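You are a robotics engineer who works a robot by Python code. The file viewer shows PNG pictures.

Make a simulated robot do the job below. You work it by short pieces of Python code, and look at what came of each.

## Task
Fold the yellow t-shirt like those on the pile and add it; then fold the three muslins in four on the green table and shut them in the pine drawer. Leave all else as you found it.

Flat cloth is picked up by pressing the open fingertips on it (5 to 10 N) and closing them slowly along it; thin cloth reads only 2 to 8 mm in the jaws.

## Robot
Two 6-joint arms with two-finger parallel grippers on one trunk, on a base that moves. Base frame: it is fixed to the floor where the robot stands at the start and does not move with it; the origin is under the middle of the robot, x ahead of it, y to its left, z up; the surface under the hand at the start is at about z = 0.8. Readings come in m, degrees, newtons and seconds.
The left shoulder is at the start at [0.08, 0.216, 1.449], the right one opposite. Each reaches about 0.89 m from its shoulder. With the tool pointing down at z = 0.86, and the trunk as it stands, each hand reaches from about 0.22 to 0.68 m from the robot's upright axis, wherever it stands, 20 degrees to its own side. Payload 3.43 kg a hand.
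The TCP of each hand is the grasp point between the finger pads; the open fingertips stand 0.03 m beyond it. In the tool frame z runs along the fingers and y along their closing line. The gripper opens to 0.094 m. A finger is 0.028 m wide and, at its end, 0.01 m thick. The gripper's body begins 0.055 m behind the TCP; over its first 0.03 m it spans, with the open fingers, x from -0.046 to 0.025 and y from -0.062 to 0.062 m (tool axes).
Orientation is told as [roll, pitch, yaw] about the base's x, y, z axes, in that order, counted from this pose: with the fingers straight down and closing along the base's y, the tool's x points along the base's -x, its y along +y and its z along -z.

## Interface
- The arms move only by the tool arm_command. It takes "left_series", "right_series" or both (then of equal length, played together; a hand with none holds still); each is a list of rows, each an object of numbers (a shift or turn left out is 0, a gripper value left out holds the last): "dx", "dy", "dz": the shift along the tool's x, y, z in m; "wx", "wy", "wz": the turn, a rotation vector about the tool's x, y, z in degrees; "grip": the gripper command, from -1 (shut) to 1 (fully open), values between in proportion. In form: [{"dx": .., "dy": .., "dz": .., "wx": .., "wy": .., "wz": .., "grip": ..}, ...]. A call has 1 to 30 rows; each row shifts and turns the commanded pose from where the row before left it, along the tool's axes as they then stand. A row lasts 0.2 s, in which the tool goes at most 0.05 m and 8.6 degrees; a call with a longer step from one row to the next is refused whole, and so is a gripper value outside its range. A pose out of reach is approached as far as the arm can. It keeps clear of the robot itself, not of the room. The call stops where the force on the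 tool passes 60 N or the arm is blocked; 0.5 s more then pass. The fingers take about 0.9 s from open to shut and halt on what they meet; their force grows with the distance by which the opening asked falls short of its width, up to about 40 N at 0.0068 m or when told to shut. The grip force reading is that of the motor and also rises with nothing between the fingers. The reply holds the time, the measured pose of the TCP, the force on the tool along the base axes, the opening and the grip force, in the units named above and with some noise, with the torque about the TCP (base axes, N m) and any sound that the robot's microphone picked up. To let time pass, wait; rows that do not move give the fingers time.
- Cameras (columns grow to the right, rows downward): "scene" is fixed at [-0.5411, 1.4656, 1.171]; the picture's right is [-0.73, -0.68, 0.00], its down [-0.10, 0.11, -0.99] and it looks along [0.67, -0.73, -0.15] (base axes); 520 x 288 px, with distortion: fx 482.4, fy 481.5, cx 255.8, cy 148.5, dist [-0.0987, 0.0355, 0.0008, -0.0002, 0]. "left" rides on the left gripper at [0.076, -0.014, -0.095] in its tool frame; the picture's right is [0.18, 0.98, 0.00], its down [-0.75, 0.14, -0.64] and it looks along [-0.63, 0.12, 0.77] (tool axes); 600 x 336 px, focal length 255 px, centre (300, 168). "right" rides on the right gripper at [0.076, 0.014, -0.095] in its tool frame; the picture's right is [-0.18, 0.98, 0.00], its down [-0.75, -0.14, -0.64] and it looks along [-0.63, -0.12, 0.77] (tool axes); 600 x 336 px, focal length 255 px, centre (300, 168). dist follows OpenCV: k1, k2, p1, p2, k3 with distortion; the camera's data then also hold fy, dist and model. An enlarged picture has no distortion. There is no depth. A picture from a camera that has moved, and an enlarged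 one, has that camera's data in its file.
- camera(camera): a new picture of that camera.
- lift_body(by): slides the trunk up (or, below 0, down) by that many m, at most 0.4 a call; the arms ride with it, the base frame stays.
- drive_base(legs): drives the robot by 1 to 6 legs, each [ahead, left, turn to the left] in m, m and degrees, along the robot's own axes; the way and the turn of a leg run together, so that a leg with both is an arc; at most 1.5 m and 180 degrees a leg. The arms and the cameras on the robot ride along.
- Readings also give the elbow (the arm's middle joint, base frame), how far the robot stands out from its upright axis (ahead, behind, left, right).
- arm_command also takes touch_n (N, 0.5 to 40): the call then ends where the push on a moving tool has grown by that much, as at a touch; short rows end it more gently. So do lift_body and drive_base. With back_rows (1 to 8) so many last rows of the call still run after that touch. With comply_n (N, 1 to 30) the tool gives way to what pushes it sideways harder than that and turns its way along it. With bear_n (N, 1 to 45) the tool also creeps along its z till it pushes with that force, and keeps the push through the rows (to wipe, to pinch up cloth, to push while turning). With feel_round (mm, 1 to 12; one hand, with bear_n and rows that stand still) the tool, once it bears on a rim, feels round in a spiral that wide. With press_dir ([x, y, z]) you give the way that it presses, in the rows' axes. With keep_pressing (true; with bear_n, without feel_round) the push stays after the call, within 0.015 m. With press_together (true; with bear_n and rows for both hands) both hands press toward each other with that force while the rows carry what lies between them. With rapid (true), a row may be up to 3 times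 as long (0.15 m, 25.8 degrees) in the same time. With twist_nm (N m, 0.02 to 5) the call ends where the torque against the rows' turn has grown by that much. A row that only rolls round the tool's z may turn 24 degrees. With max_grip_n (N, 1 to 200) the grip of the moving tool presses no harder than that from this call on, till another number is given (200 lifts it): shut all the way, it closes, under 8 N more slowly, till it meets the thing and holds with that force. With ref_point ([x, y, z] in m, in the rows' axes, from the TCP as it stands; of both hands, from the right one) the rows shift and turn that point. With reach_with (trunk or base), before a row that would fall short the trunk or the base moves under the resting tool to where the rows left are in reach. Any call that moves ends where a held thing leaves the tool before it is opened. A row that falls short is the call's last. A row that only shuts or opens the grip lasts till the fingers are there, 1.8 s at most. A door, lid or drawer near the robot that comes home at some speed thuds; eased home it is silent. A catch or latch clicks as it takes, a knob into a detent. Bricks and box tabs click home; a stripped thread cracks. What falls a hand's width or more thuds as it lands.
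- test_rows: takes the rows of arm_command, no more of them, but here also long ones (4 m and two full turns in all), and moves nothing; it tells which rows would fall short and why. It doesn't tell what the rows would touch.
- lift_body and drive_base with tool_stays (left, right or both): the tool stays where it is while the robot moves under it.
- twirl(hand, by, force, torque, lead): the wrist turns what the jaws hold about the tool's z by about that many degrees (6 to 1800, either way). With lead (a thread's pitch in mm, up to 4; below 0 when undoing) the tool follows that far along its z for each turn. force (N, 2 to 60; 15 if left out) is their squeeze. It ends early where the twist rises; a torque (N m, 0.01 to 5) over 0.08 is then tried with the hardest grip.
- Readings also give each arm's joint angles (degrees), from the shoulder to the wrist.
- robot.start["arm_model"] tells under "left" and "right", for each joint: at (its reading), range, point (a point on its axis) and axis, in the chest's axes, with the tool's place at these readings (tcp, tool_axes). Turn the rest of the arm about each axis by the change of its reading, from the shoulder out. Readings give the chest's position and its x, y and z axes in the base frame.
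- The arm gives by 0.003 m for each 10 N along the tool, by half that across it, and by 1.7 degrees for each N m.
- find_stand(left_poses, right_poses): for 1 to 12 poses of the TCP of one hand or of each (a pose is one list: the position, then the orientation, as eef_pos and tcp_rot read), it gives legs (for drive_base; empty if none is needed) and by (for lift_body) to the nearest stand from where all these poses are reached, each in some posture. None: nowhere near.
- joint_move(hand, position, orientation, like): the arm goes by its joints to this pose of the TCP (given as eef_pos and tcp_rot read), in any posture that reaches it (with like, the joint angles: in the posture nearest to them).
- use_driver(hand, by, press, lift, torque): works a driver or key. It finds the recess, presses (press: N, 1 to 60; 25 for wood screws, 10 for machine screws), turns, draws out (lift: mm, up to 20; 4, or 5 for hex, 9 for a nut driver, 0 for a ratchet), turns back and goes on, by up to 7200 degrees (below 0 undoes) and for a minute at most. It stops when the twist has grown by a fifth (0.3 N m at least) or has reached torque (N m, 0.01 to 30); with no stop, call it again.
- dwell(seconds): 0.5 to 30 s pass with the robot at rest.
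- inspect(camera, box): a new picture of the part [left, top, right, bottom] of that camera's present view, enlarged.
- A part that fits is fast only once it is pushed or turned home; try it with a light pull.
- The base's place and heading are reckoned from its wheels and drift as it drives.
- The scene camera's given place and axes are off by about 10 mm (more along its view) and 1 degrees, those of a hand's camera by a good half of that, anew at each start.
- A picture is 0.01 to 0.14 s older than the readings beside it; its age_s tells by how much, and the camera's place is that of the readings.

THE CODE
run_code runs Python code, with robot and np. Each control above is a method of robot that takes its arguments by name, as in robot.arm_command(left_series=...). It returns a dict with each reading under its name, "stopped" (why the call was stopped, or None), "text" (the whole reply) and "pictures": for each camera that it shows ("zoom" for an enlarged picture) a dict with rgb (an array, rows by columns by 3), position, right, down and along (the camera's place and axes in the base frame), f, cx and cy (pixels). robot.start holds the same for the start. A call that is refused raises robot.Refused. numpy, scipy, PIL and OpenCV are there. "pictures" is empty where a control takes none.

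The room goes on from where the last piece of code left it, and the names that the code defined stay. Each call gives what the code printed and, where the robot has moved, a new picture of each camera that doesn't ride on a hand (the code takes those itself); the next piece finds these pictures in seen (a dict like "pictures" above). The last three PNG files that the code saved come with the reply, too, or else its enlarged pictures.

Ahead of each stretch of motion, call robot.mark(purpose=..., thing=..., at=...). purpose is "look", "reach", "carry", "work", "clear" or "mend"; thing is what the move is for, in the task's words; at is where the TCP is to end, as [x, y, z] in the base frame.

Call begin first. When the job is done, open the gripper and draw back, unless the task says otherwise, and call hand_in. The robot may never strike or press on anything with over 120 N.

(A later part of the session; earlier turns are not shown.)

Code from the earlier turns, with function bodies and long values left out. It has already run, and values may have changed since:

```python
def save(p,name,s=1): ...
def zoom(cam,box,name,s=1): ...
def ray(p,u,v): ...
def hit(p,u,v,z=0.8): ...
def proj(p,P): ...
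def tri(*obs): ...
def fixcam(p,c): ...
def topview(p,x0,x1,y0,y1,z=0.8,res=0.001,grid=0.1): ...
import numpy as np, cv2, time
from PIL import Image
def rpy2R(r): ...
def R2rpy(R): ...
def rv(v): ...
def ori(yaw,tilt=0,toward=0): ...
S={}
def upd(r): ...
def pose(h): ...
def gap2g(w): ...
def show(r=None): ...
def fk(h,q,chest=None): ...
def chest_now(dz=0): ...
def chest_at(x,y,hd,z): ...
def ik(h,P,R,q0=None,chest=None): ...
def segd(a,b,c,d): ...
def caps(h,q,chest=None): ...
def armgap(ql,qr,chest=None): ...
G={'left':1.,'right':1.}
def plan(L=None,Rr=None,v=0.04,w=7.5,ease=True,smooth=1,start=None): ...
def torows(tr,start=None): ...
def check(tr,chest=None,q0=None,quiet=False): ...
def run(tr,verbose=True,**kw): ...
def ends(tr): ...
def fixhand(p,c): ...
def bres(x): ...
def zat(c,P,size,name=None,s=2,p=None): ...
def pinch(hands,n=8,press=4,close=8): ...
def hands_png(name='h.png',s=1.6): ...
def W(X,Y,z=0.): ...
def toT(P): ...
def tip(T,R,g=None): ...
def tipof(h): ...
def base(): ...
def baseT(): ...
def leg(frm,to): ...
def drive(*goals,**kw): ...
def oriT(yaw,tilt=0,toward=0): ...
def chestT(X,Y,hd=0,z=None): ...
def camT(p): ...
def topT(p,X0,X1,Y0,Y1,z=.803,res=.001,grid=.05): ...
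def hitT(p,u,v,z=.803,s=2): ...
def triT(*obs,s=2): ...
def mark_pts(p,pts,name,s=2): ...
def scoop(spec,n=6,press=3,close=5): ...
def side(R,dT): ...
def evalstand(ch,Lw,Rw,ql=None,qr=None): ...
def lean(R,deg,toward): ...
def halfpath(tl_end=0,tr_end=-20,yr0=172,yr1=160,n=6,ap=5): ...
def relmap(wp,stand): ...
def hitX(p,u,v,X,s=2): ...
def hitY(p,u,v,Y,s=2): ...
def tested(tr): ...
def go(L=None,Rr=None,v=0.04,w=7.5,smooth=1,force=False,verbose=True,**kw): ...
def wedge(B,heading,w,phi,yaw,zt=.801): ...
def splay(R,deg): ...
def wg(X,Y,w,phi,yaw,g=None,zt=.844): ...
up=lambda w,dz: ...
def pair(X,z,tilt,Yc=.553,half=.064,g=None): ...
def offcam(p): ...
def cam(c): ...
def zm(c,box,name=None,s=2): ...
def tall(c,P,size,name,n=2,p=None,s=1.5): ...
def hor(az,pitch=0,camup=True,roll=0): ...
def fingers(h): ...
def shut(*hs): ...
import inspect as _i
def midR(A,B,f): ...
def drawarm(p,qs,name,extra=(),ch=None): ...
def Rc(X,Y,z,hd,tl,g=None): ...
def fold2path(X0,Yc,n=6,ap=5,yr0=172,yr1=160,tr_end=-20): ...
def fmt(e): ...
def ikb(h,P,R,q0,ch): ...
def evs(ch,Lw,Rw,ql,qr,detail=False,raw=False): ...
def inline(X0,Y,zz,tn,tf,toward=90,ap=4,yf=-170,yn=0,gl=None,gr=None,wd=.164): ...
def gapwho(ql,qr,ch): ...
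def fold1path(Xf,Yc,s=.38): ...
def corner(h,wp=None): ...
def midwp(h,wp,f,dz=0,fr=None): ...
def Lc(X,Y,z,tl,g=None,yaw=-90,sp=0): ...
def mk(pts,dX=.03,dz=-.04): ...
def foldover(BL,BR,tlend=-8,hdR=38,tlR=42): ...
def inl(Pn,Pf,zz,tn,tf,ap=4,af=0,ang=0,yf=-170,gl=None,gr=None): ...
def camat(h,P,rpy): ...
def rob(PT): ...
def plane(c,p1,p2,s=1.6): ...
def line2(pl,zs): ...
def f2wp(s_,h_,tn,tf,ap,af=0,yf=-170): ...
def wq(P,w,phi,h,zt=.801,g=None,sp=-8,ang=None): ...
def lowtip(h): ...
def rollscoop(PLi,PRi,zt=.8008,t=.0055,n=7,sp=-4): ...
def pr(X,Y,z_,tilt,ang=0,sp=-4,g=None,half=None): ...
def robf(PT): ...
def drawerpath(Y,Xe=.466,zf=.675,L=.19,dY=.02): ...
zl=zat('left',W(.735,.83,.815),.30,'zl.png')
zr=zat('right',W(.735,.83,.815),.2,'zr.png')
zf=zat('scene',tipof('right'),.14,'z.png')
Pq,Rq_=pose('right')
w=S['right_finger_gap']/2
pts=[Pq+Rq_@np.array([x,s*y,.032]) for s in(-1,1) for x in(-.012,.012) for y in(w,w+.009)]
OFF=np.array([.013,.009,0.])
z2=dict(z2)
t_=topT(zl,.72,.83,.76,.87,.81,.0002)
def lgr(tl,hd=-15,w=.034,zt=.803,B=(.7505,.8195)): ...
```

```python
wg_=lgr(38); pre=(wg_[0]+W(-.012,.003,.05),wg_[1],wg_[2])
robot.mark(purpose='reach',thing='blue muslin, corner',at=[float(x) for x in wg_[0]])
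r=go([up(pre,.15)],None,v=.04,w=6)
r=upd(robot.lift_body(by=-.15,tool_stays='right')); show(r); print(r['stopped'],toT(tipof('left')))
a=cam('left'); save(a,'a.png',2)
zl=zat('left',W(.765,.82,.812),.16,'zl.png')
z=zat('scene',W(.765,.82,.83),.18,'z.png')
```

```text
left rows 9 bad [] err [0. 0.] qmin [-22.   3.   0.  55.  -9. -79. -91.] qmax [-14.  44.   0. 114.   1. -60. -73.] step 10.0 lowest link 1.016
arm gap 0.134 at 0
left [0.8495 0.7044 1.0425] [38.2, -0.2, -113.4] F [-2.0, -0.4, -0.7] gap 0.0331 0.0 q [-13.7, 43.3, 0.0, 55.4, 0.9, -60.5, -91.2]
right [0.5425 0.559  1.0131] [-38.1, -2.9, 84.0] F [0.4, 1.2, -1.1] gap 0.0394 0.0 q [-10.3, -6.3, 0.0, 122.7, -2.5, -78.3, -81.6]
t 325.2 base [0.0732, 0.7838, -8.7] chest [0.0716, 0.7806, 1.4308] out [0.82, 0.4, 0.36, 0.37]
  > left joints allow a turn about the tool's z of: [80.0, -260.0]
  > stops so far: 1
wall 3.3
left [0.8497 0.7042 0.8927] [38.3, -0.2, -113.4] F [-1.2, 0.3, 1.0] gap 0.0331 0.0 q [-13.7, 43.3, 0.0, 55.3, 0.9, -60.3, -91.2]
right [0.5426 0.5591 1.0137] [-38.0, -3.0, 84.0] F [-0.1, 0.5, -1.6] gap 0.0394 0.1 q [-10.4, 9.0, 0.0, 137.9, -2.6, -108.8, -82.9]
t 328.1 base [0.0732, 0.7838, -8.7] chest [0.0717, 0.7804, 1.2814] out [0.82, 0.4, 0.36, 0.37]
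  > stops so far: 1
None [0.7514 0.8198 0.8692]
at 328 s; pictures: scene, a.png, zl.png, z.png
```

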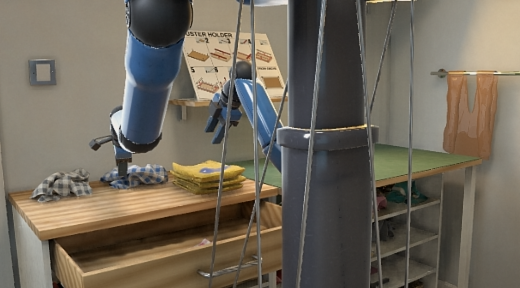

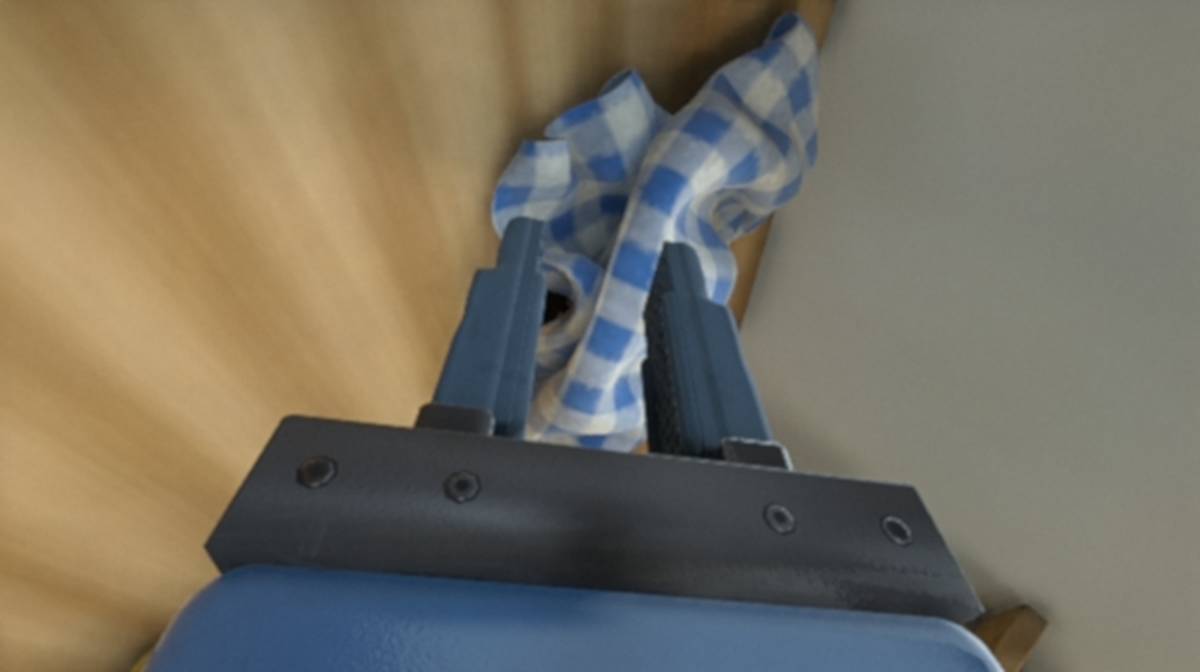

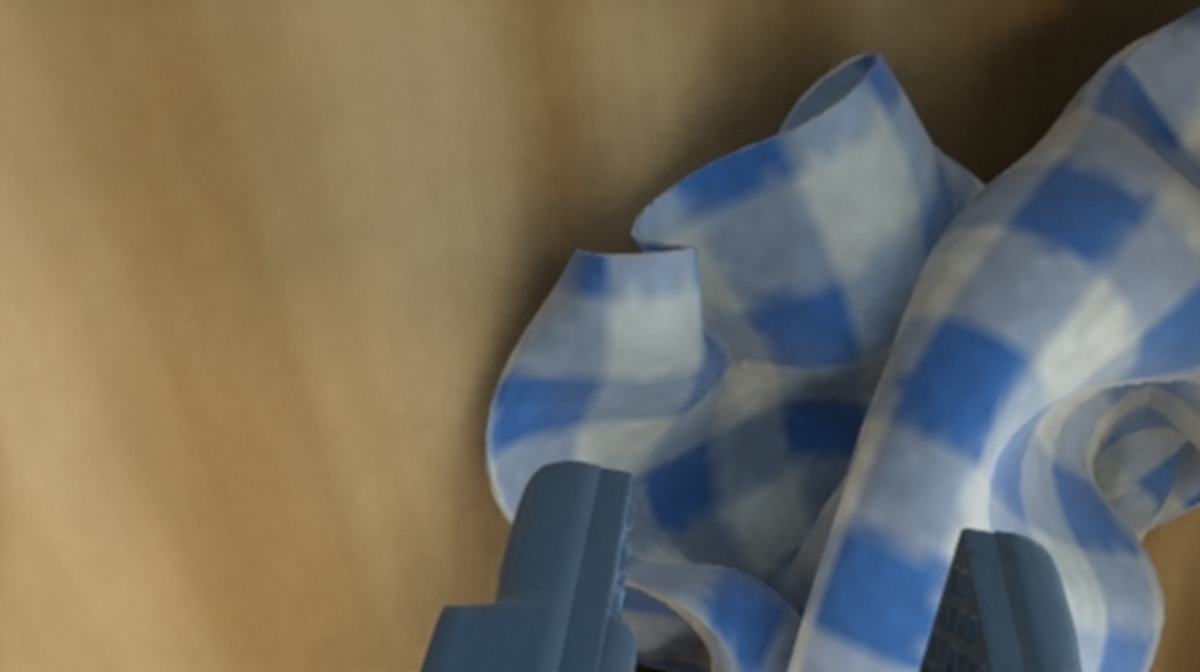

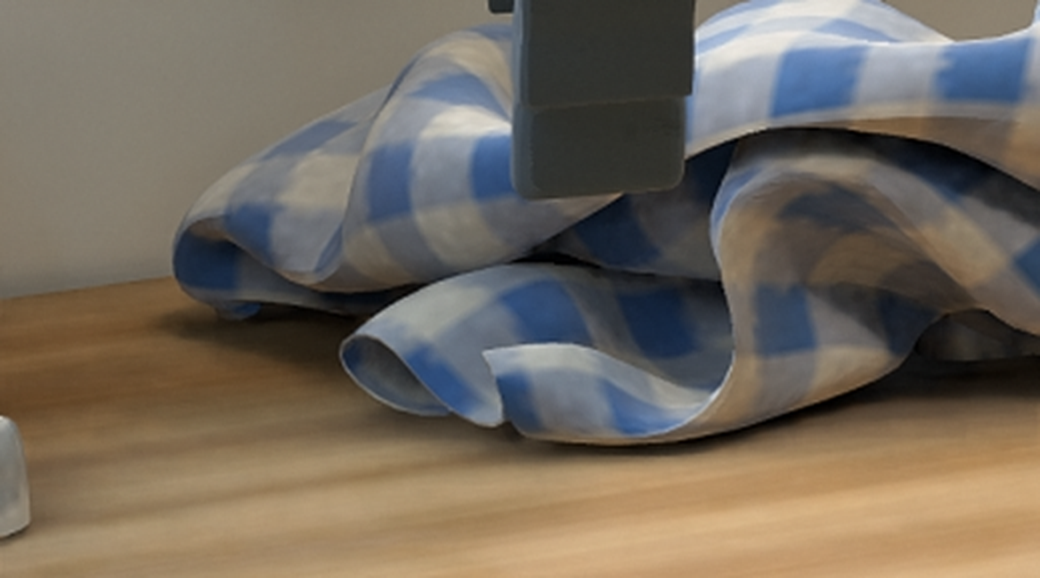

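```python
w0=lgr(38,w=.034,zt=.8035,B=(.749,.822)); w1=lgr(38,w=.018,zt=.8035,B=(.751,.8215)); w2=lgr(38,w=.004,zt=.804,B=(.754,.8205))
robot.mark(purpose='reach',thing='blue muslin, hem',at=[float(x) for x in w2[0]])
r=go([up(w0,.018),w0],None,v=.018,w=5)
tr={'left':[w0[:2]+(gap2g(.018),),w1[:2]+(-1.,),w2[:2]+(-1.,),w2[:2]+(-1.,)]}
r=run(tr); G['left']=-1.
zl=zm('left',[200,50,400,220],'zl.png')
```

```text
left rows 4 bad [] err [0. 0.] qmin [-14.  45.   0.  38.   1. -56. -92.] qmax [-14.  48.   0.  50.   1. -48. -91.] step 6.0 lowest link 0.887
arm gap 0.172 at 0
left [0.8595 0.7022 0.8417] [37.7, 0.0, -113.9] F [-2.0, -1.2, -0.6] gap 0.0331 0.1 q [-13.5, 47.5, 0.0, 38.4, 1.5, -48.2, -92.4]
right [0.5426 0.5595 1.0136] [-38.1, -3.0, 84.0] F [0.1, 0.3, -1.7] gap 0.0394 0.1 q [-10.4, 9.0, 0.0, 137.9, -2.6, -108.8, -82.9]
t 329.4 base [0.0732, 0.7838, -8.7] chest [0.0719, 0.7805, 1.2814] out [0.83, 0.4, 0.36, 0.37]
  > left joints allow a turn about the tool's z of: [80.0, -260.0]
  > stops so far: 1
wall 2.7
left [0.8536 0.7033 0.8335] [38.1, -0.2, -113.4] F [-1.7, -0.6, 0.6] gap 0.0 28.3 q [-13.6, 45.7, 0.0, 40.2, 1.1, -47.8, -91.5]
right [0.5426 0.5594 1.0136] [-38.1, -3.0, 84.0] F [0.1, 0.3, -1.6] gap 0.0394 0.0 q [-10.4, 9.0, 0.0, 137.9, -2.6, -108.8, -82.9]
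t 330.4 base [0.0732, 0.7838, -8.7] chest [0.0718, 0.7805, 1.2814] out [0.81, 0.4, 0.36, 0.37]
  > left joints allow a turn about the tool's z of: [80.0, -260.0]
  > stops so far: 1
wall 3.0
at 330 s; pictures: scene, zl.png
```

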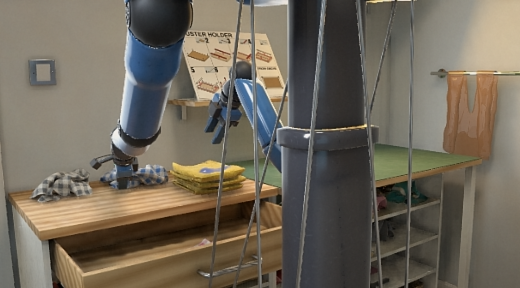

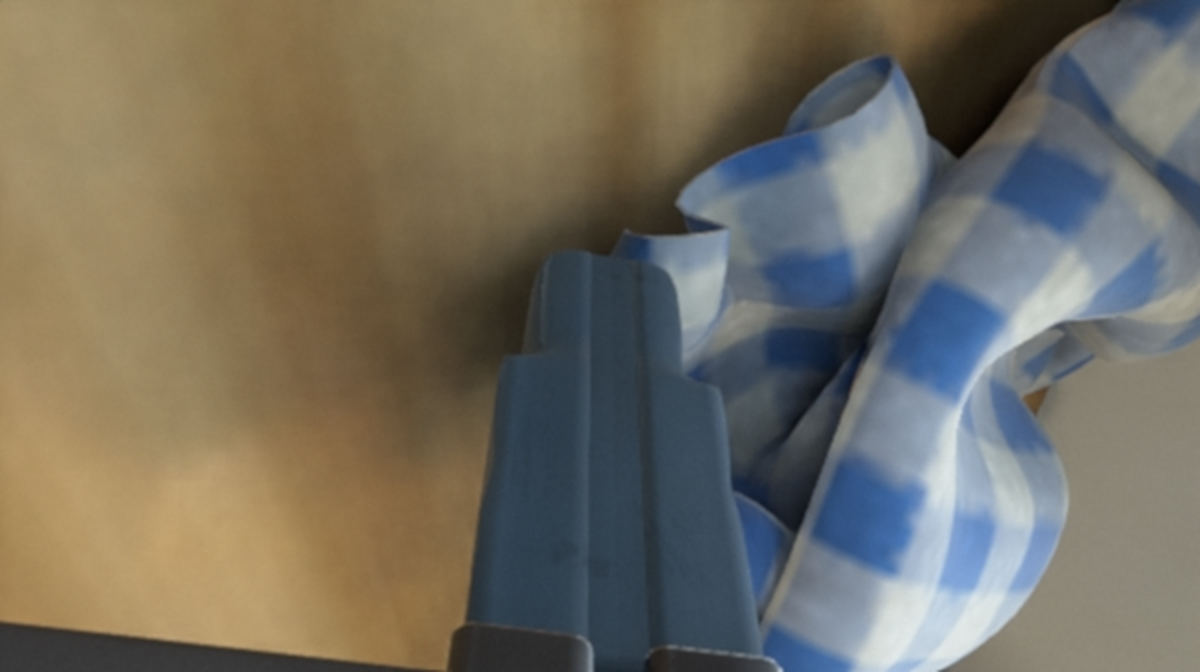

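```python
Rg=hor(-16,48,True); T=np.array([.773,.789,.817]); g1=gap2g(.042)
wg_=tip(W(*T),Rg,g1); PL,RL=pose('left')
Lw=[(PL+W(-.025,-.005,.035),midR(RL,Rg,.45),g1),(wg_[0]-Rg[:,2]*.045,Rg,g1),wg_]
robot.mark(purpose='mend',thing='blue muslin',at=[float(x) for x in wg_[0]])
r=go(Lw,None,v=.02,w=8)
a=cam('left'); save(a,'a.png',2)
z=zat('scene',W(.765,.80,.83),.18,'z.png')
```

```text
left rows 15 bad [10, 11, 12, 13, 14] err [4.1 4.8] qmin [ -17.   38.    0.   23.   -7.  -57. -171.] qmax [-14.  54.   0.  59.   1. -35. -99.] step 11.0 lowest link 0.877
arm gap 0.144 at 14
left hand would fall short: row 12 (row 12: joint 6 at its end (1 is at the shoulder); short by 0.006 m and 4.0 degrees; no clear posture reaches the last pose from here; it does with the base 0.071 m ahead and -0.071 to the left; with reach_with the robot looks for a place from which the rows are in reach)
Traceback (most recent call last):
  File "code153", line 5, in <module>
    r=go(Lw,None,v=.02,w=8)
  File "code44", line 12, in go
    raise Exception('plan not reachable')
Exception: plan not reachable
at 330 s; pictures: scene
```

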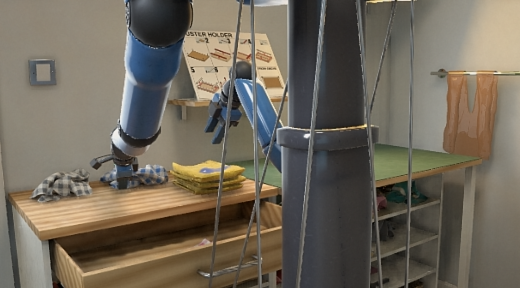

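```python
Rg=hor(-16,42,True,-15); T=np.array([.773,.789,.819])
wg_=tip(W(*T),Rg,g1)
Lw=[(PL+W(-.025,-.005,.033),midR(RL,Rg,.45),g1),(wg_[0]-Rg[:,2]*.045,Rg,g1),wg_]
r=go(Lw,None,v=.02,w=8)
a=cam('left'); save(a,'a.png',2)
z=zat('scene',W(.765,.80,.83),.18,'z.png')
```

```text
left rows 13 bad [] err [0. 0.] qmin [ -16.   36.    0.   37.   -2.  -54. -166.] qmax [-14.  46.   0.  61.   0. -35. -98.] step 9.0 lowest link 0.871
arm gap 0.164 at 12
left [0.863  0.6726 0.8394] [15.7, 46.2, 176.7] F [-1.9, -2.1, 0.3] gap 0.0413 0.1 q [-15.8, 45.3, 0.0, 37.6, 0.2, -34.6, -165.7]
right [0.5424 0.5596 1.0136] [-38.1, -2.9, 84.0] F [0.0, 0.3, -1.6] gap 0.0394 0.1 q [-10.4, 9.0, 0.0, 137.9, -2.6, -108.7, -82.9]
t 333.5 base [0.0732, 0.7838, -8.7] chest [0.0716, 0.7807, 1.2814] out [0.83, 0.4, 0.36, 0.37]
  > left joints allow a turn about the tool's z of: [0.0, -340.0]
  > stops so far: 1
wall 7.3
at 333 s; pictures: scene, a.png, z.png
```

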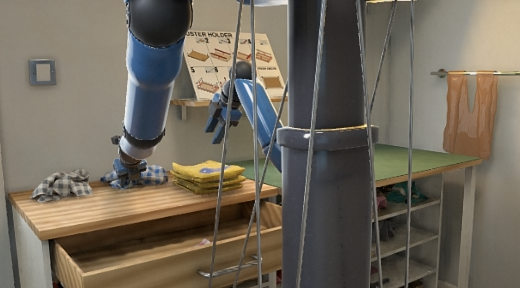

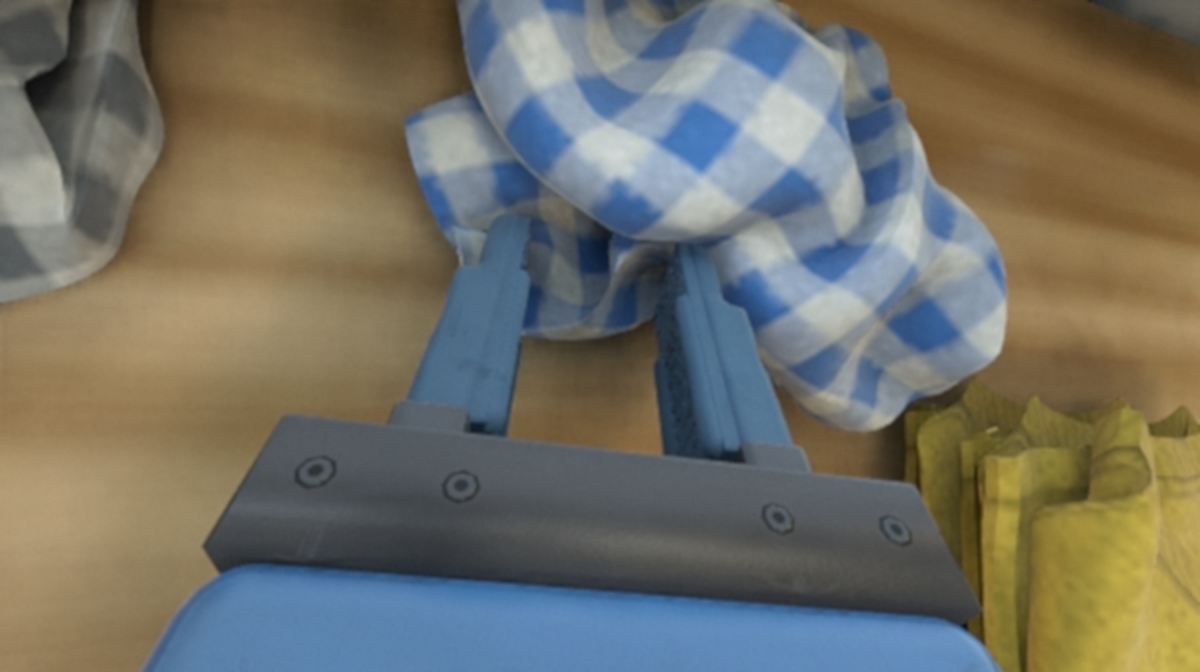

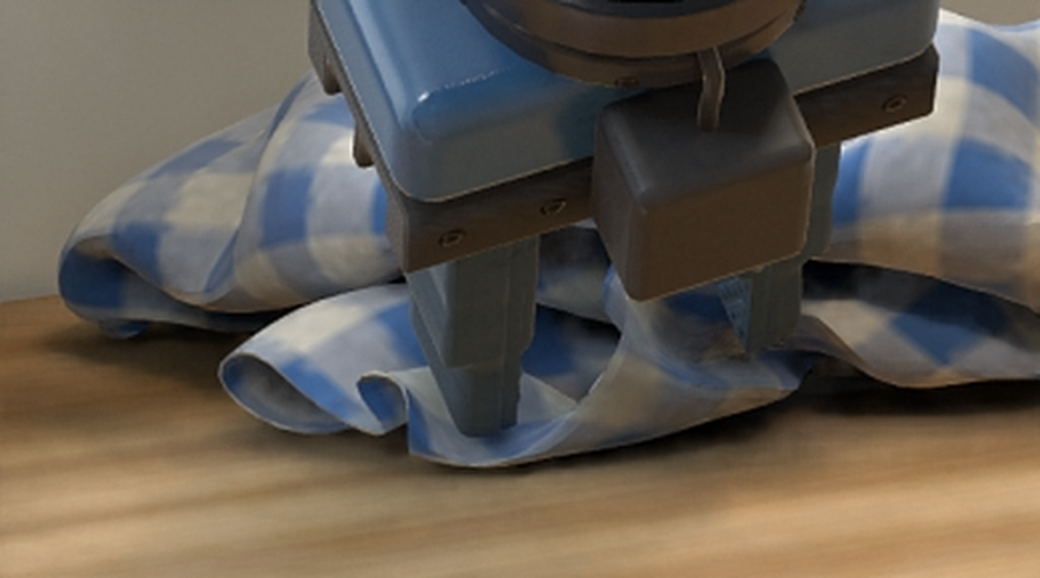

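```python
PL,RL=pose('left'); P2=PL+W(.007,-.002,-.003)
tr={'left':[(P2,RL,gap2g(.034)),(P2,RL,gap2g(.02)),(P2,RL,gap2g(.008)),(P2,RL,-1.),(P2,RL,-1.)]}
r=run(tr); G['left']=-1.
zl=zm('left',[200,50,400,220],'zl.png')
```

```text
left [0.8697 0.6692 0.8362] [15.6, 46.2, 176.6] F [-2.1, -2.1, 1.2] gap 0.002 40.4 q [-15.8, 48.7, 0.0, 30.3, 0.0, -30.7, -165.6]
right [0.5425 0.5594 1.0136] [-38.1, -3.0, 84.0] F [0.0, 0.3, -1.6] gap 0.0394 0.1 q [-10.4, 9.0, 0.0, 137.9, -2.6, -108.7, -82.9]
t 335.8 base [0.0732, 0.7838, -8.7] chest [0.0717, 0.7805, 1.2814] out [0.84, 0.4, 0.36, 0.37]
  > left joints allow a turn about the tool's z of: [0.0, -340.0]
  > stops so far: 1
wall 11.2
at 336 s; pictures: scene, zl.png
```

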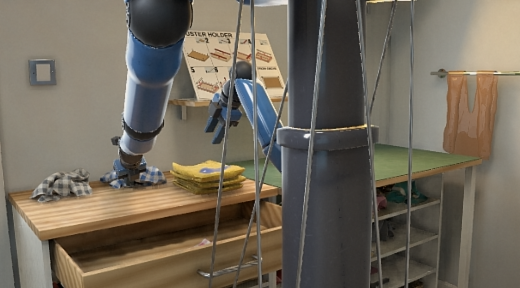

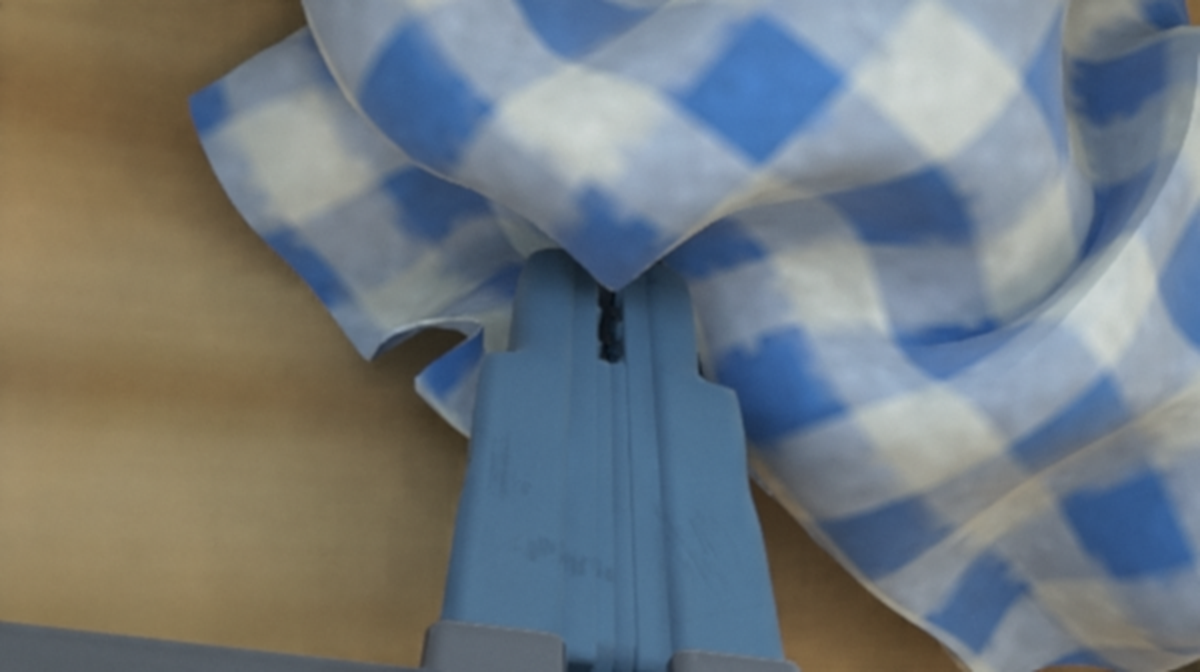

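```python
PL,RL=pose('left'); T0=toT(tipof('left'))
Rh=oriT(-110,70,-20)
Lw=[tip(W(T0[0]-.01,T0[1]+.01,.90),RL),tip(W(.72,.81,1.05),midR(RL,Rh,.35)),tip(W(.64,.82,1.19),midR(RL,Rh,.7))]
robot.mark(purpose='carry',thing='blue muslin',at=[float(x) for x in up(Lw[-1],.22)[0]])
r=go(Lw,None,v=.035,w=7)
r=upd(robot.lift_body(by=.22)); show(r); print(r['stopped'],toT(tipof('left')))
z=tall('scene',W(.62,.82,1.15),.6,'t.png')
```

```text
left rows 13 bad [] err [0. 0.] qmin [ -16.   37.    0.   45.    0.  -92. -166.] qmax [ -13.   44.    0.  116.    8.  -41. -115.] step 10.0 lowest link 0.9
arm gap 0.159 at 2
left [0.7349 0.7279 1.2033] [61.7, 18.3, -131.0] F [-0.6, -1.7, -1.2] gap 0.002 40.0 q [-13.2, 39.1, 0.0, 115.8, 8.5, -91.9, -114.6]
right [0.5426 0.5594 1.0135] [-38.0, -3.0, 84.0] F [0.2, 0.5, -1.8] gap 0.0394 0.1 q [-10.4, 9.0, 0.0, 137.9, -2.6, -108.7, -82.9]
t 338.9 base [0.0732, 0.7838, -8.7] chest [0.0719, 0.7805, 1.2814] out [0.7, 0.4, 0.36, 0.37]
  > left joints allow a turn about the tool's z of: [50.0, -280.0]
  > stops so far: 1
wall 17.5
left [0.7352 0.7288 1.4223] [61.7, 18.3, -131.0] F [-0.1, -3.3, -2.3] gap 0.002 39.8 q [-13.1, 39.1, 0.0, 115.8, 8.6, -91.9, -114.7]
right [0.5429 0.5585 1.233 ] [-38.0, -3.0, 84.0] F [-0.6, -0.5, -1.4] gap 0.0394 0.1 q [-10.3, 9.0, 0.0, 137.9, -2.5, -108.8, -83.0]
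t 342.4 base [0.0732, 0.7838, -8.7] chest [0.0721, 0.7805, 1.5007] out [0.7, 0.4, 0.36, 0.37]
  > stops so far: 1
None [0.6412 0.8213 1.4088]
at 343 s; pictures: scene, t.png
```

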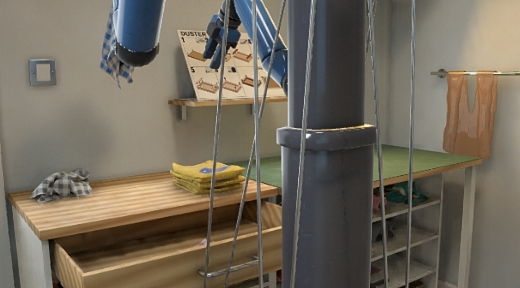

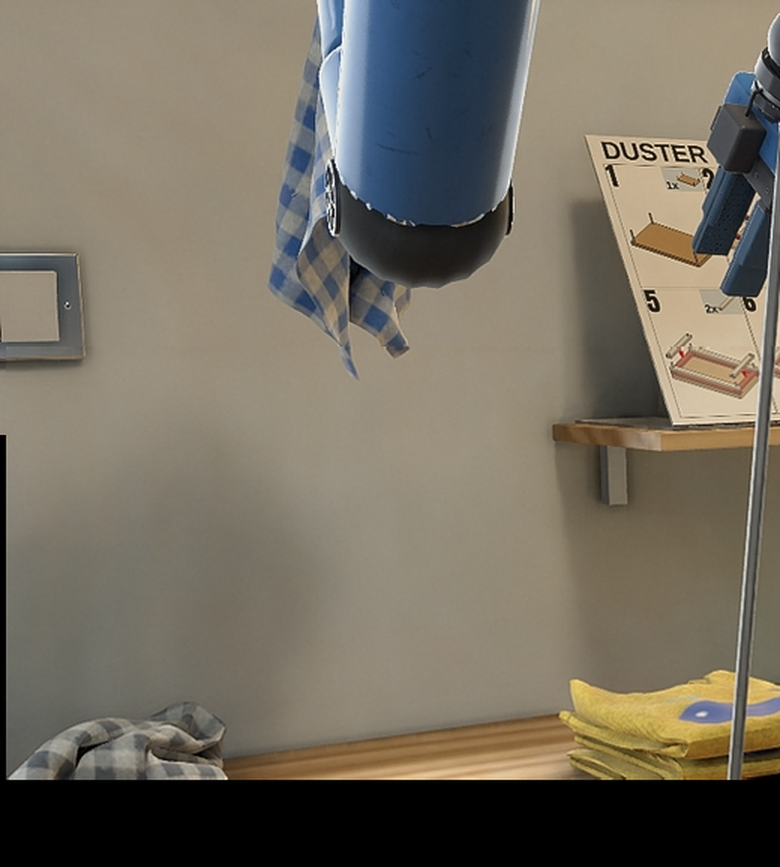

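```python
STA=(.02,-.14,0)
l_=relmap(tip(W(.60,-.10,1.41),oriT(-105,72,-15)),STA); r_=relmap(tip(W(.50,-.24,1.10),hor(48,0,False),gap2g(.04)),STA)
robot.mark(purpose='carry',thing='blue muslin',at=[float(x) for x in W(.60,-.10,1.41)])
r=go([l_],[r_],v=.035,w=8)
r=drive((-.09,.30,0),STA); print(r['stopped'],toT(tipof('left')),toT(tipof('right')))
time.sleep(1)
a,b=hands_png()
zf=zat('scene',tipof('right'),.16,'z.png'); mark_pts(zf,fingers('right'),'z.png')
z=tall('scene',W(.60,-.10,1.22),.34,'t.png')
```

```text
left rows 12 bad [] err [0. 0.] qmin [ -22.   25.    0.  118.   -7.  -92. -112.] qmax [-14.  38.   0. 140.   8. -92. -88.] step 2.0 lowest link 1.132
right rows 12 bad [] err [0. 0.] qmin [  -7.  -16.    0.  105.    6. -104.  -91.] qmax [ 13.   6.   0. 138.  91. -61. -71.] step 10.0 lowest link 1.05
arm gap 0.206 at 0
left [0.6263 0.7465 1.42  ] [72.0, 0.2, -113.6] F [-1.9, -2.8, -1.7] gap 0.002 39.8 q [-22.1, 24.9, 0.0, 139.5, -6.9, -92.5, -88.3]
right [0.5091 0.5937 1.1003] [12.9, -89.9, 26.4] F [0.8, 3.5, -1.6] gap 0.0394 0.1 q [12.8, -16.5, 0.0, 105.6, 90.4, -60.8, -90.9]
t 346.5 base [0.0732, 0.7838, -8.7] chest [0.0719, 0.7806, 1.5007] out [0.59, 0.4, 0.36, 0.37]
  > left joints allow a turn about the tool's z of: [80.0, -260.0]
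  > right joints allow a turn about the tool's z of: [260.0, -80.0]
  > stops so far: 1
wall 13.7
left [ 0.5469 -0.1884  1.4205] [72.0, 0.3, -113.5] F [-2.0, -2.7, -1.0] gap 0.002 39.7 q [-22.1, 25.0, 0.0, 139.4, -6.9, -92.6, -88.4]
right [ 0.43   -0.3411  1.0999] [28.2, -89.9, 11.3] F [-0.2, 2.5, -0.3] gap 0.0394 0.1 q [12.8, -16.5, 0.0, 105.6, 90.3, -60.8, -91.0]
t 353.1 base [-0.0066, -0.1547, -8.5] chest [-0.0078, -0.1557, 1.5007] out [0.59, 0.4, 0.34, 0.33]
  > stops so far: 1
baseT [ 0.0169 -0.1539  0.2   ]
None [ 0.5967 -0.1107  1.4112] [ 0.4966 -0.2498  1.0999]
at 356 s; pictures: scene, h.png, z.png, t.png
```

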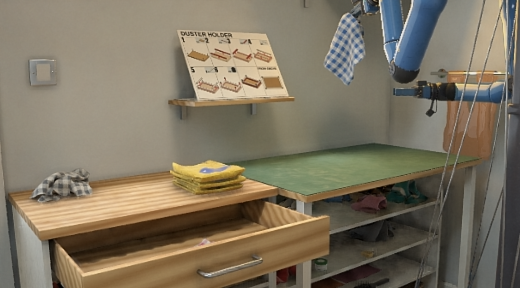

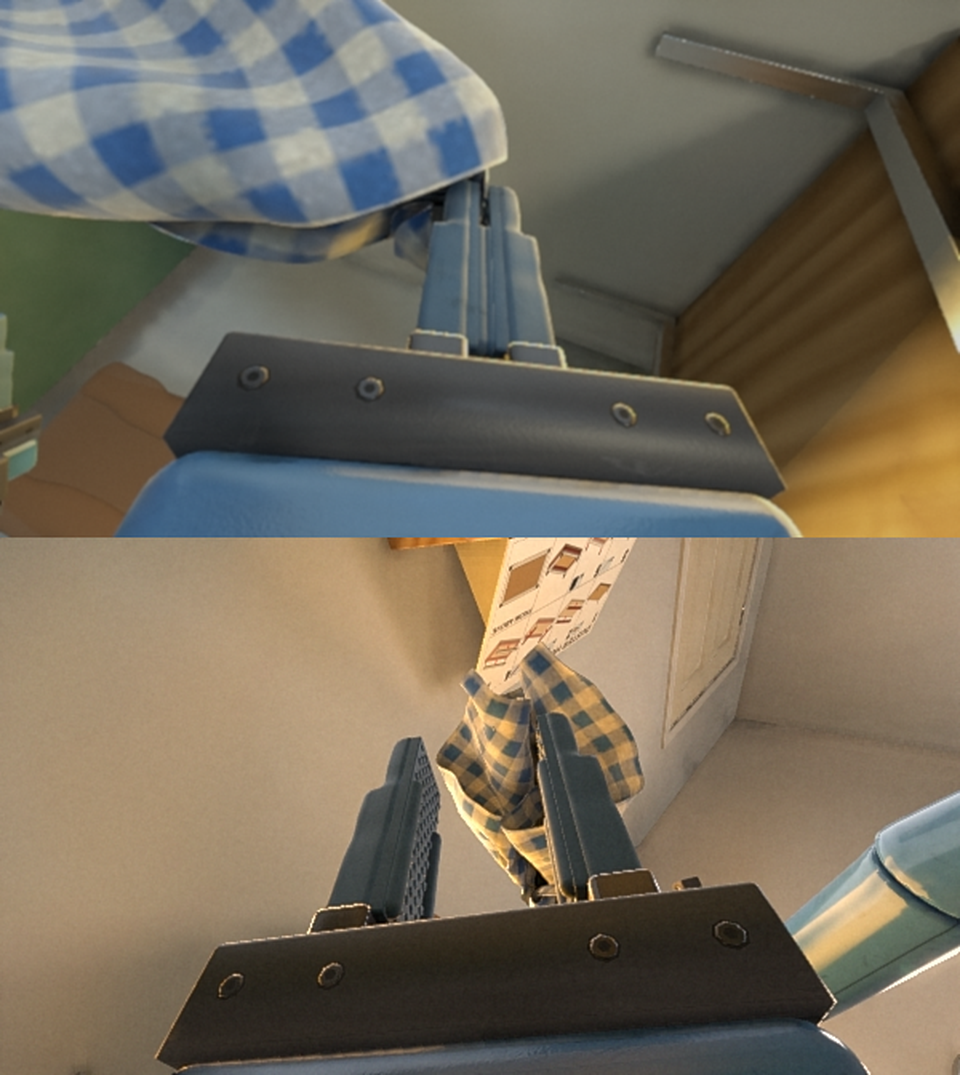

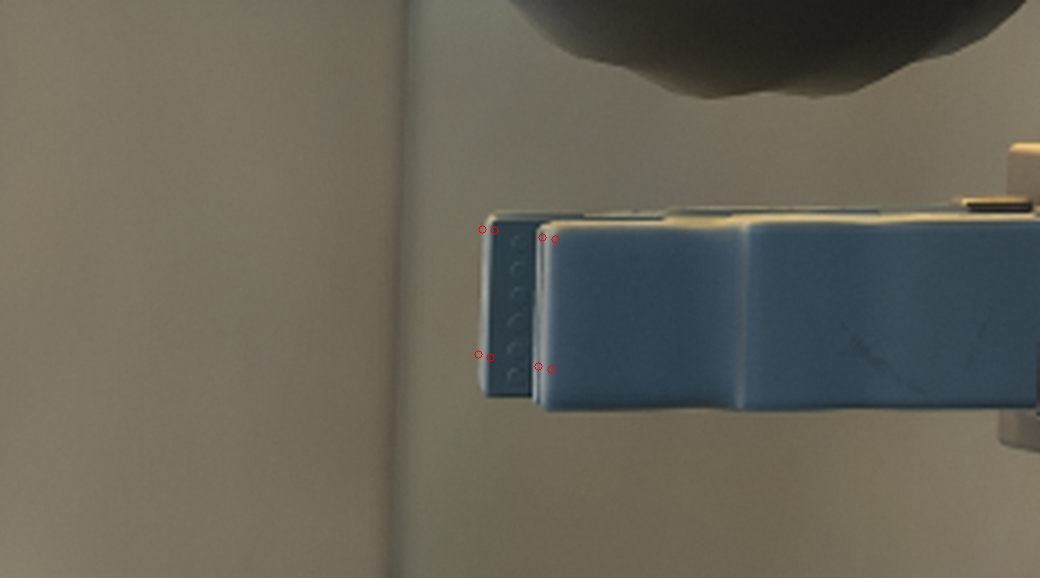

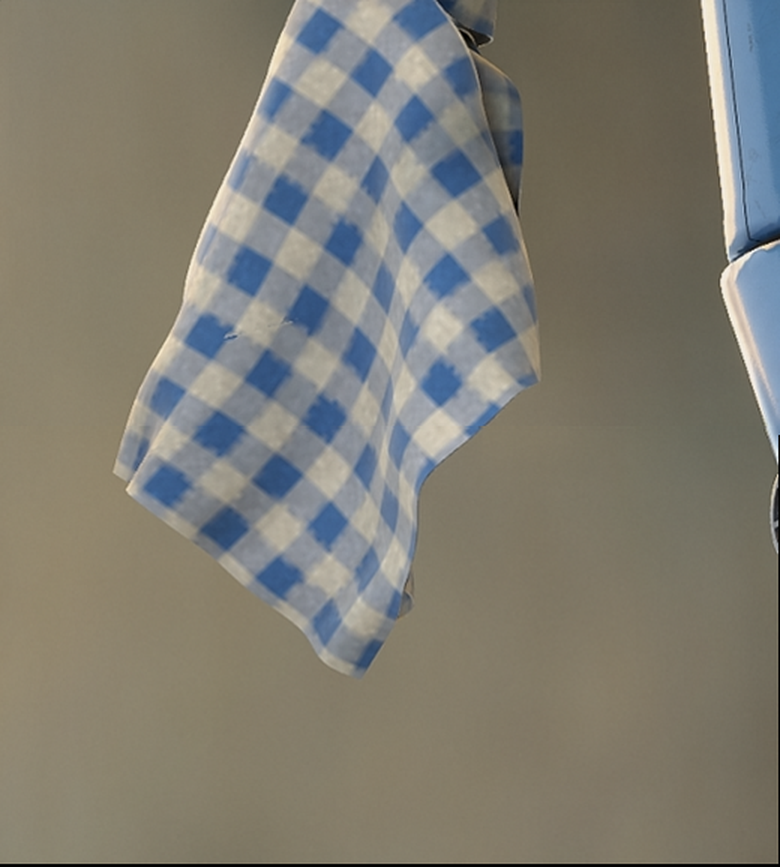

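```python
P_=hitX(z,360*2/1.5,660*2/1.5,.6)
z2=zat('scene',W(*P_)+[0,0,.025],.2,'z.png'); zr=zm('right',[260,55,420,165],'zr.png')
```

```text
at 356 s; pictures: z.png, zr.png
```

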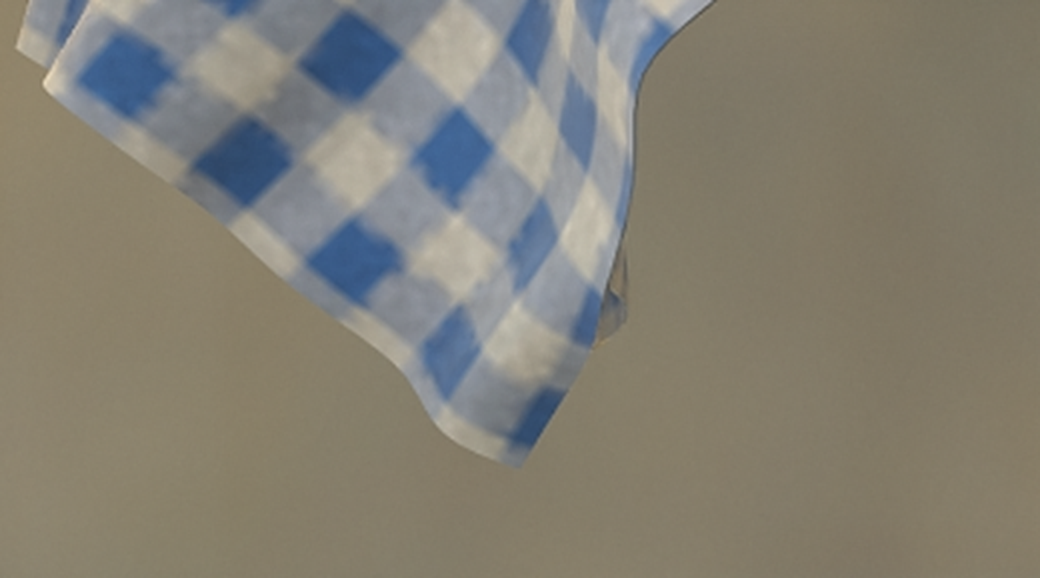

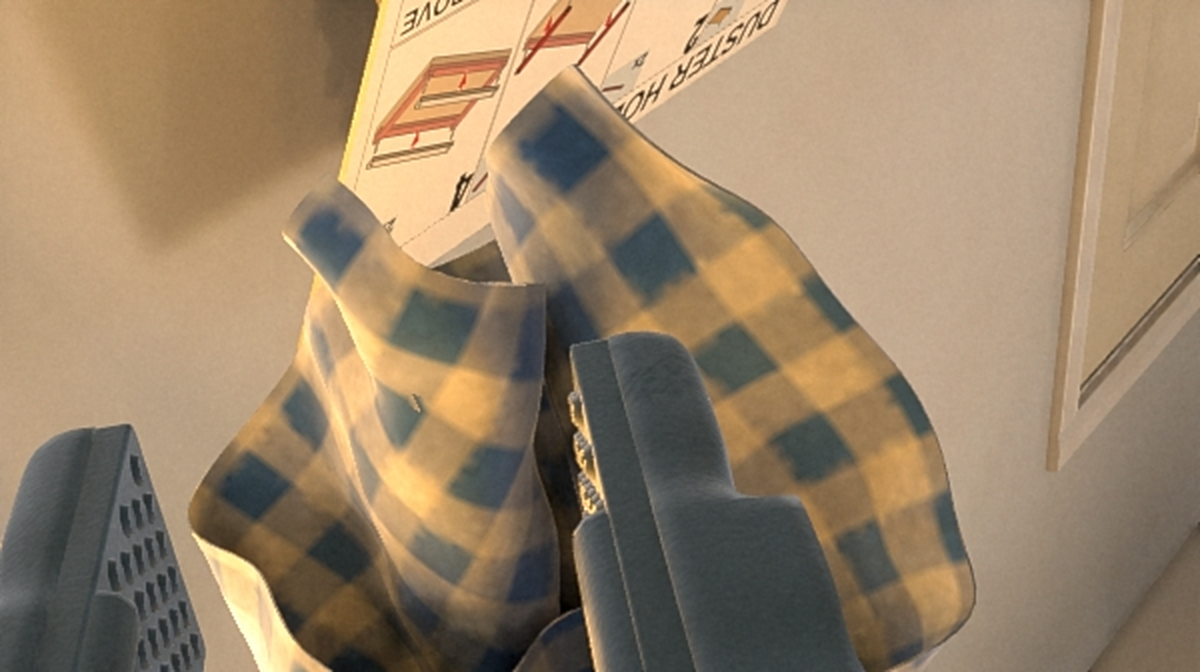

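```python
print(toT(zr['position']))
for s_ in [(520,466),(440,425),(627,320),(600,345),(45,88)]:
    for r_ in [(572,65),(490,150),(335,183),(283,235),(545,287),(190,510)]:
        X,e=triT((z2,)+s_,(zr,)+r_)
        if e.max()<.005: print(s_,r_,X.round(3),e)
def epi(pA,uv,pB,name,ds=np.linspace(.1,.5,41)):
    pts=[]
    for u,v in uv:
        o,d=ray(pA,u/2,v/2); d=d/np.linalg.norm(d); pts+= [o+d*t for t in ds]
    mark_pts(pB,pts,name)
epi(zr,[(572,65),(490,150),(335,183),(283,235),(770,225),(970,590)],z2,'m.png')
```

```text
[ 0.4029 -0.3324  1.0178]
(520, 466) (572, 65) [ 0.598 -0.081  1.125] [0.0005 0.0005]
(440, 425) (572, 65) [ 0.608 -0.068  1.132] [0.0008 0.0008]
(627, 320) (545, 287) [ 0.591 -0.106  1.156] [0.0038 0.0038]
(600, 345) (283, 235) [ 0.63  -0.137  1.144] [0.0033 0.0033]
at 356 s; pictures: m.png
```

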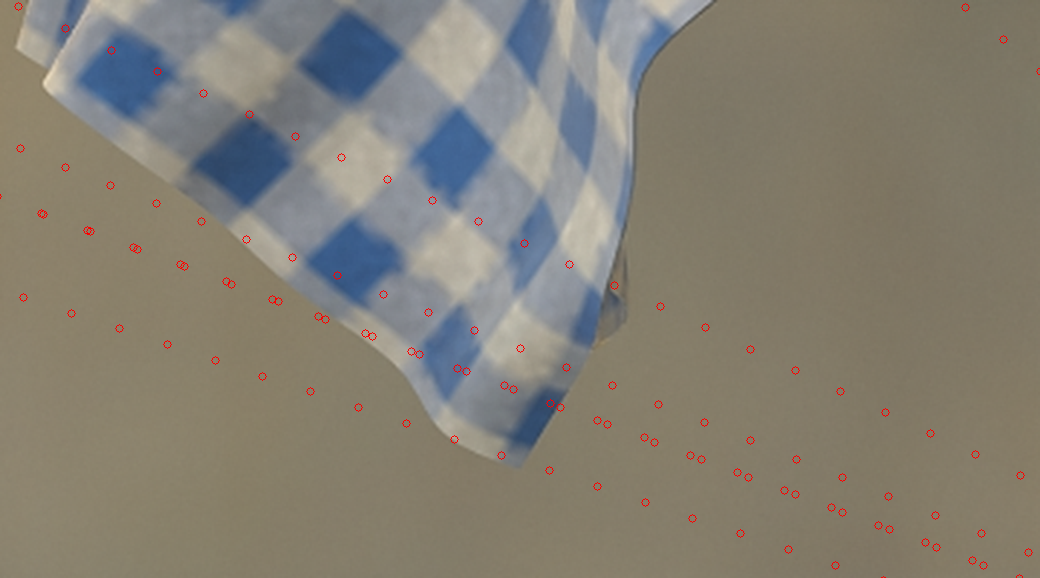

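```python
for nm,s_,r_ in [('sq1',(450,350),(562,147)),('sq2',(533,245),(655,258)),('sq3',(577,120),(735,358)),('hem1',(592,315),(745,208)),('hem2',(632,190),(835,298)),('hem3',(655,45),(912,402)),('left1',(385,350),(490,152)),('left sq',(352,262),(512,215)),('c2',(625,320),(335,183)),('c2b',(600,345),(335,183))]:
    X,e=triT((z2,)+s_,(zr,)+r_); print(nm,X.round(3),e)
```

```text
sq1 [ 0.609 -0.072  1.147] [0.0002 0.0002]
sq2 [ 0.588 -0.072  1.168] [0.0006 0.0006]
sq3 [ 0.572 -0.067  1.192] [0.0005 0.0005]
hem1 [ 0.568 -0.068  1.155] [0.0013 0.0013]
hem2 [ 0.552 -0.06   1.178] [0.0001 0.0001]
hem3 [ 0.538 -0.051  1.205] [0.0003 0.0003]
left1 [ 0.628 -0.074  1.148] [0.001 0.001]
left sq [ 0.63  -0.067  1.166] [0.0014 0.0014]
c2 [ 0.62  -0.129  1.143] [0.0102 0.0102]
c2b [ 0.623 -0.127  1.141] [0.007 0.007]
at 356 s; pictures: none, as the robot has not moved
```

```python
hd=18; d=np.array([np.cos(np.radians(hd)),np.sin(np.radians(hd)),0]); Rg=hor(hd,0,False)
T=np.array([.598,-.077,1.128])+d*.016; g1=gap2g(.036)
Rw=[tip(W(*(T-d*.075+[0,-.012,-.006])),Rg,g1),tip(W(*(T-d*.04)),Rg,g1),tip(W(*T),Rg,g1)]
robot.mark(purpose='reach',thing='blue muslin, first corner',at=[float(x) for x in Rw[-1][0]])
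r=go(None,Rw,v=.028,w=6)
z=zat('scene',W(.60,-.08,1.14),.16,'z.png'); zr=zm('right',[210,50,410,220],'zr.png')
```

```text
right rows 10 bad [] err [0. 0.] qmin [ -40.  -19.    0.   92.   62.  -47. -105.] qmax [  4.   2.   0. 109. 104.  22. -62.] step 43.0 lowest link 1.054
arm gap 0.079 at 6
right hand would fall short: row 5, 6, 7 (row 5: the arm can't take that pose from this posture; short by 0.025 m and 5.0 degrees; another posture of the arm reaches the last pose; with reach_with the robot looks for a place from which the rows are in reach)
Traceback (most recent call last):
  File "code161", line 5, in <module>
    r=go(None,Rw,v=.028,w=6)
  File "code44", line 12, in go
    raise Exception('plan not reachable')
Exception: plan not reachable
at 356 s; pictures: scene
```

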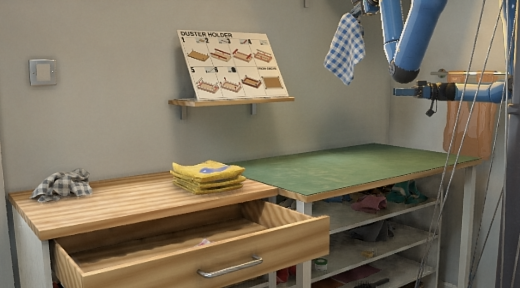

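```python
hd=50; d=np.array([np.cos(np.radians(hd)),np.sin(np.radians(hd)),0]); Rg=hor(hd,0,False)
T=np.array([.598,-.076,1.128])+d*.017; g1=gap2g(.044)
Rw=[tip(W(*(T-d*.10+[0,0,-.014])),Rg,g1),tip(W(*(T-d*.03+[0,0,-.006])),Rg,g1),tip(W(*T),Rg,g1)]
robot.mark(purpose='reach',thing='blue muslin, first corner',at=[float(x) for x in Rw[-1][0]])
r=go(None,Rw,v=.03,w=6)
z=zat('scene',W(.60,-.08,1.14),.16,'z.png'); zr=zm('right',[210,50,410,220],'zr.png')
```

```text
right rows 9 bad [] err [0. 0.] qmin [-19. -15.   0.  90.  83. -55. -90.] qmax [  7.   4.   0. 105.  90. -31. -82.] step 5.0 lowest link 1.053
arm gap 0.175 at 5
left [ 0.5467 -0.1868  1.4207] [72.0, 0.3, -113.5] F [-2.0, -3.2, -2.0] gap 0.002 40.5 q [-22.1, 25.0, 0.0, 139.4, -6.9, -92.6, -88.4]
right [ 0.5694 -0.1728  1.1282] [66.6, -89.9, -25.3] F [-0.7, 1.7, -1.6] gap 0.0421 0.0 q [-19.2, 4.2, 0.0, 90.0, 82.8, -30.8, -81.6]
t 358.4 base [-0.0066, -0.1545, -8.5] chest [-0.008, -0.1541, 1.5007] out [0.62, 0.4, 0.34, 0.33]
  > right joints allow a turn about the tool's z of: [250.0, -90.0]
  > stops so far: 1
wall 14.4
at 358 s; pictures: scene, z.png, zr.png
```

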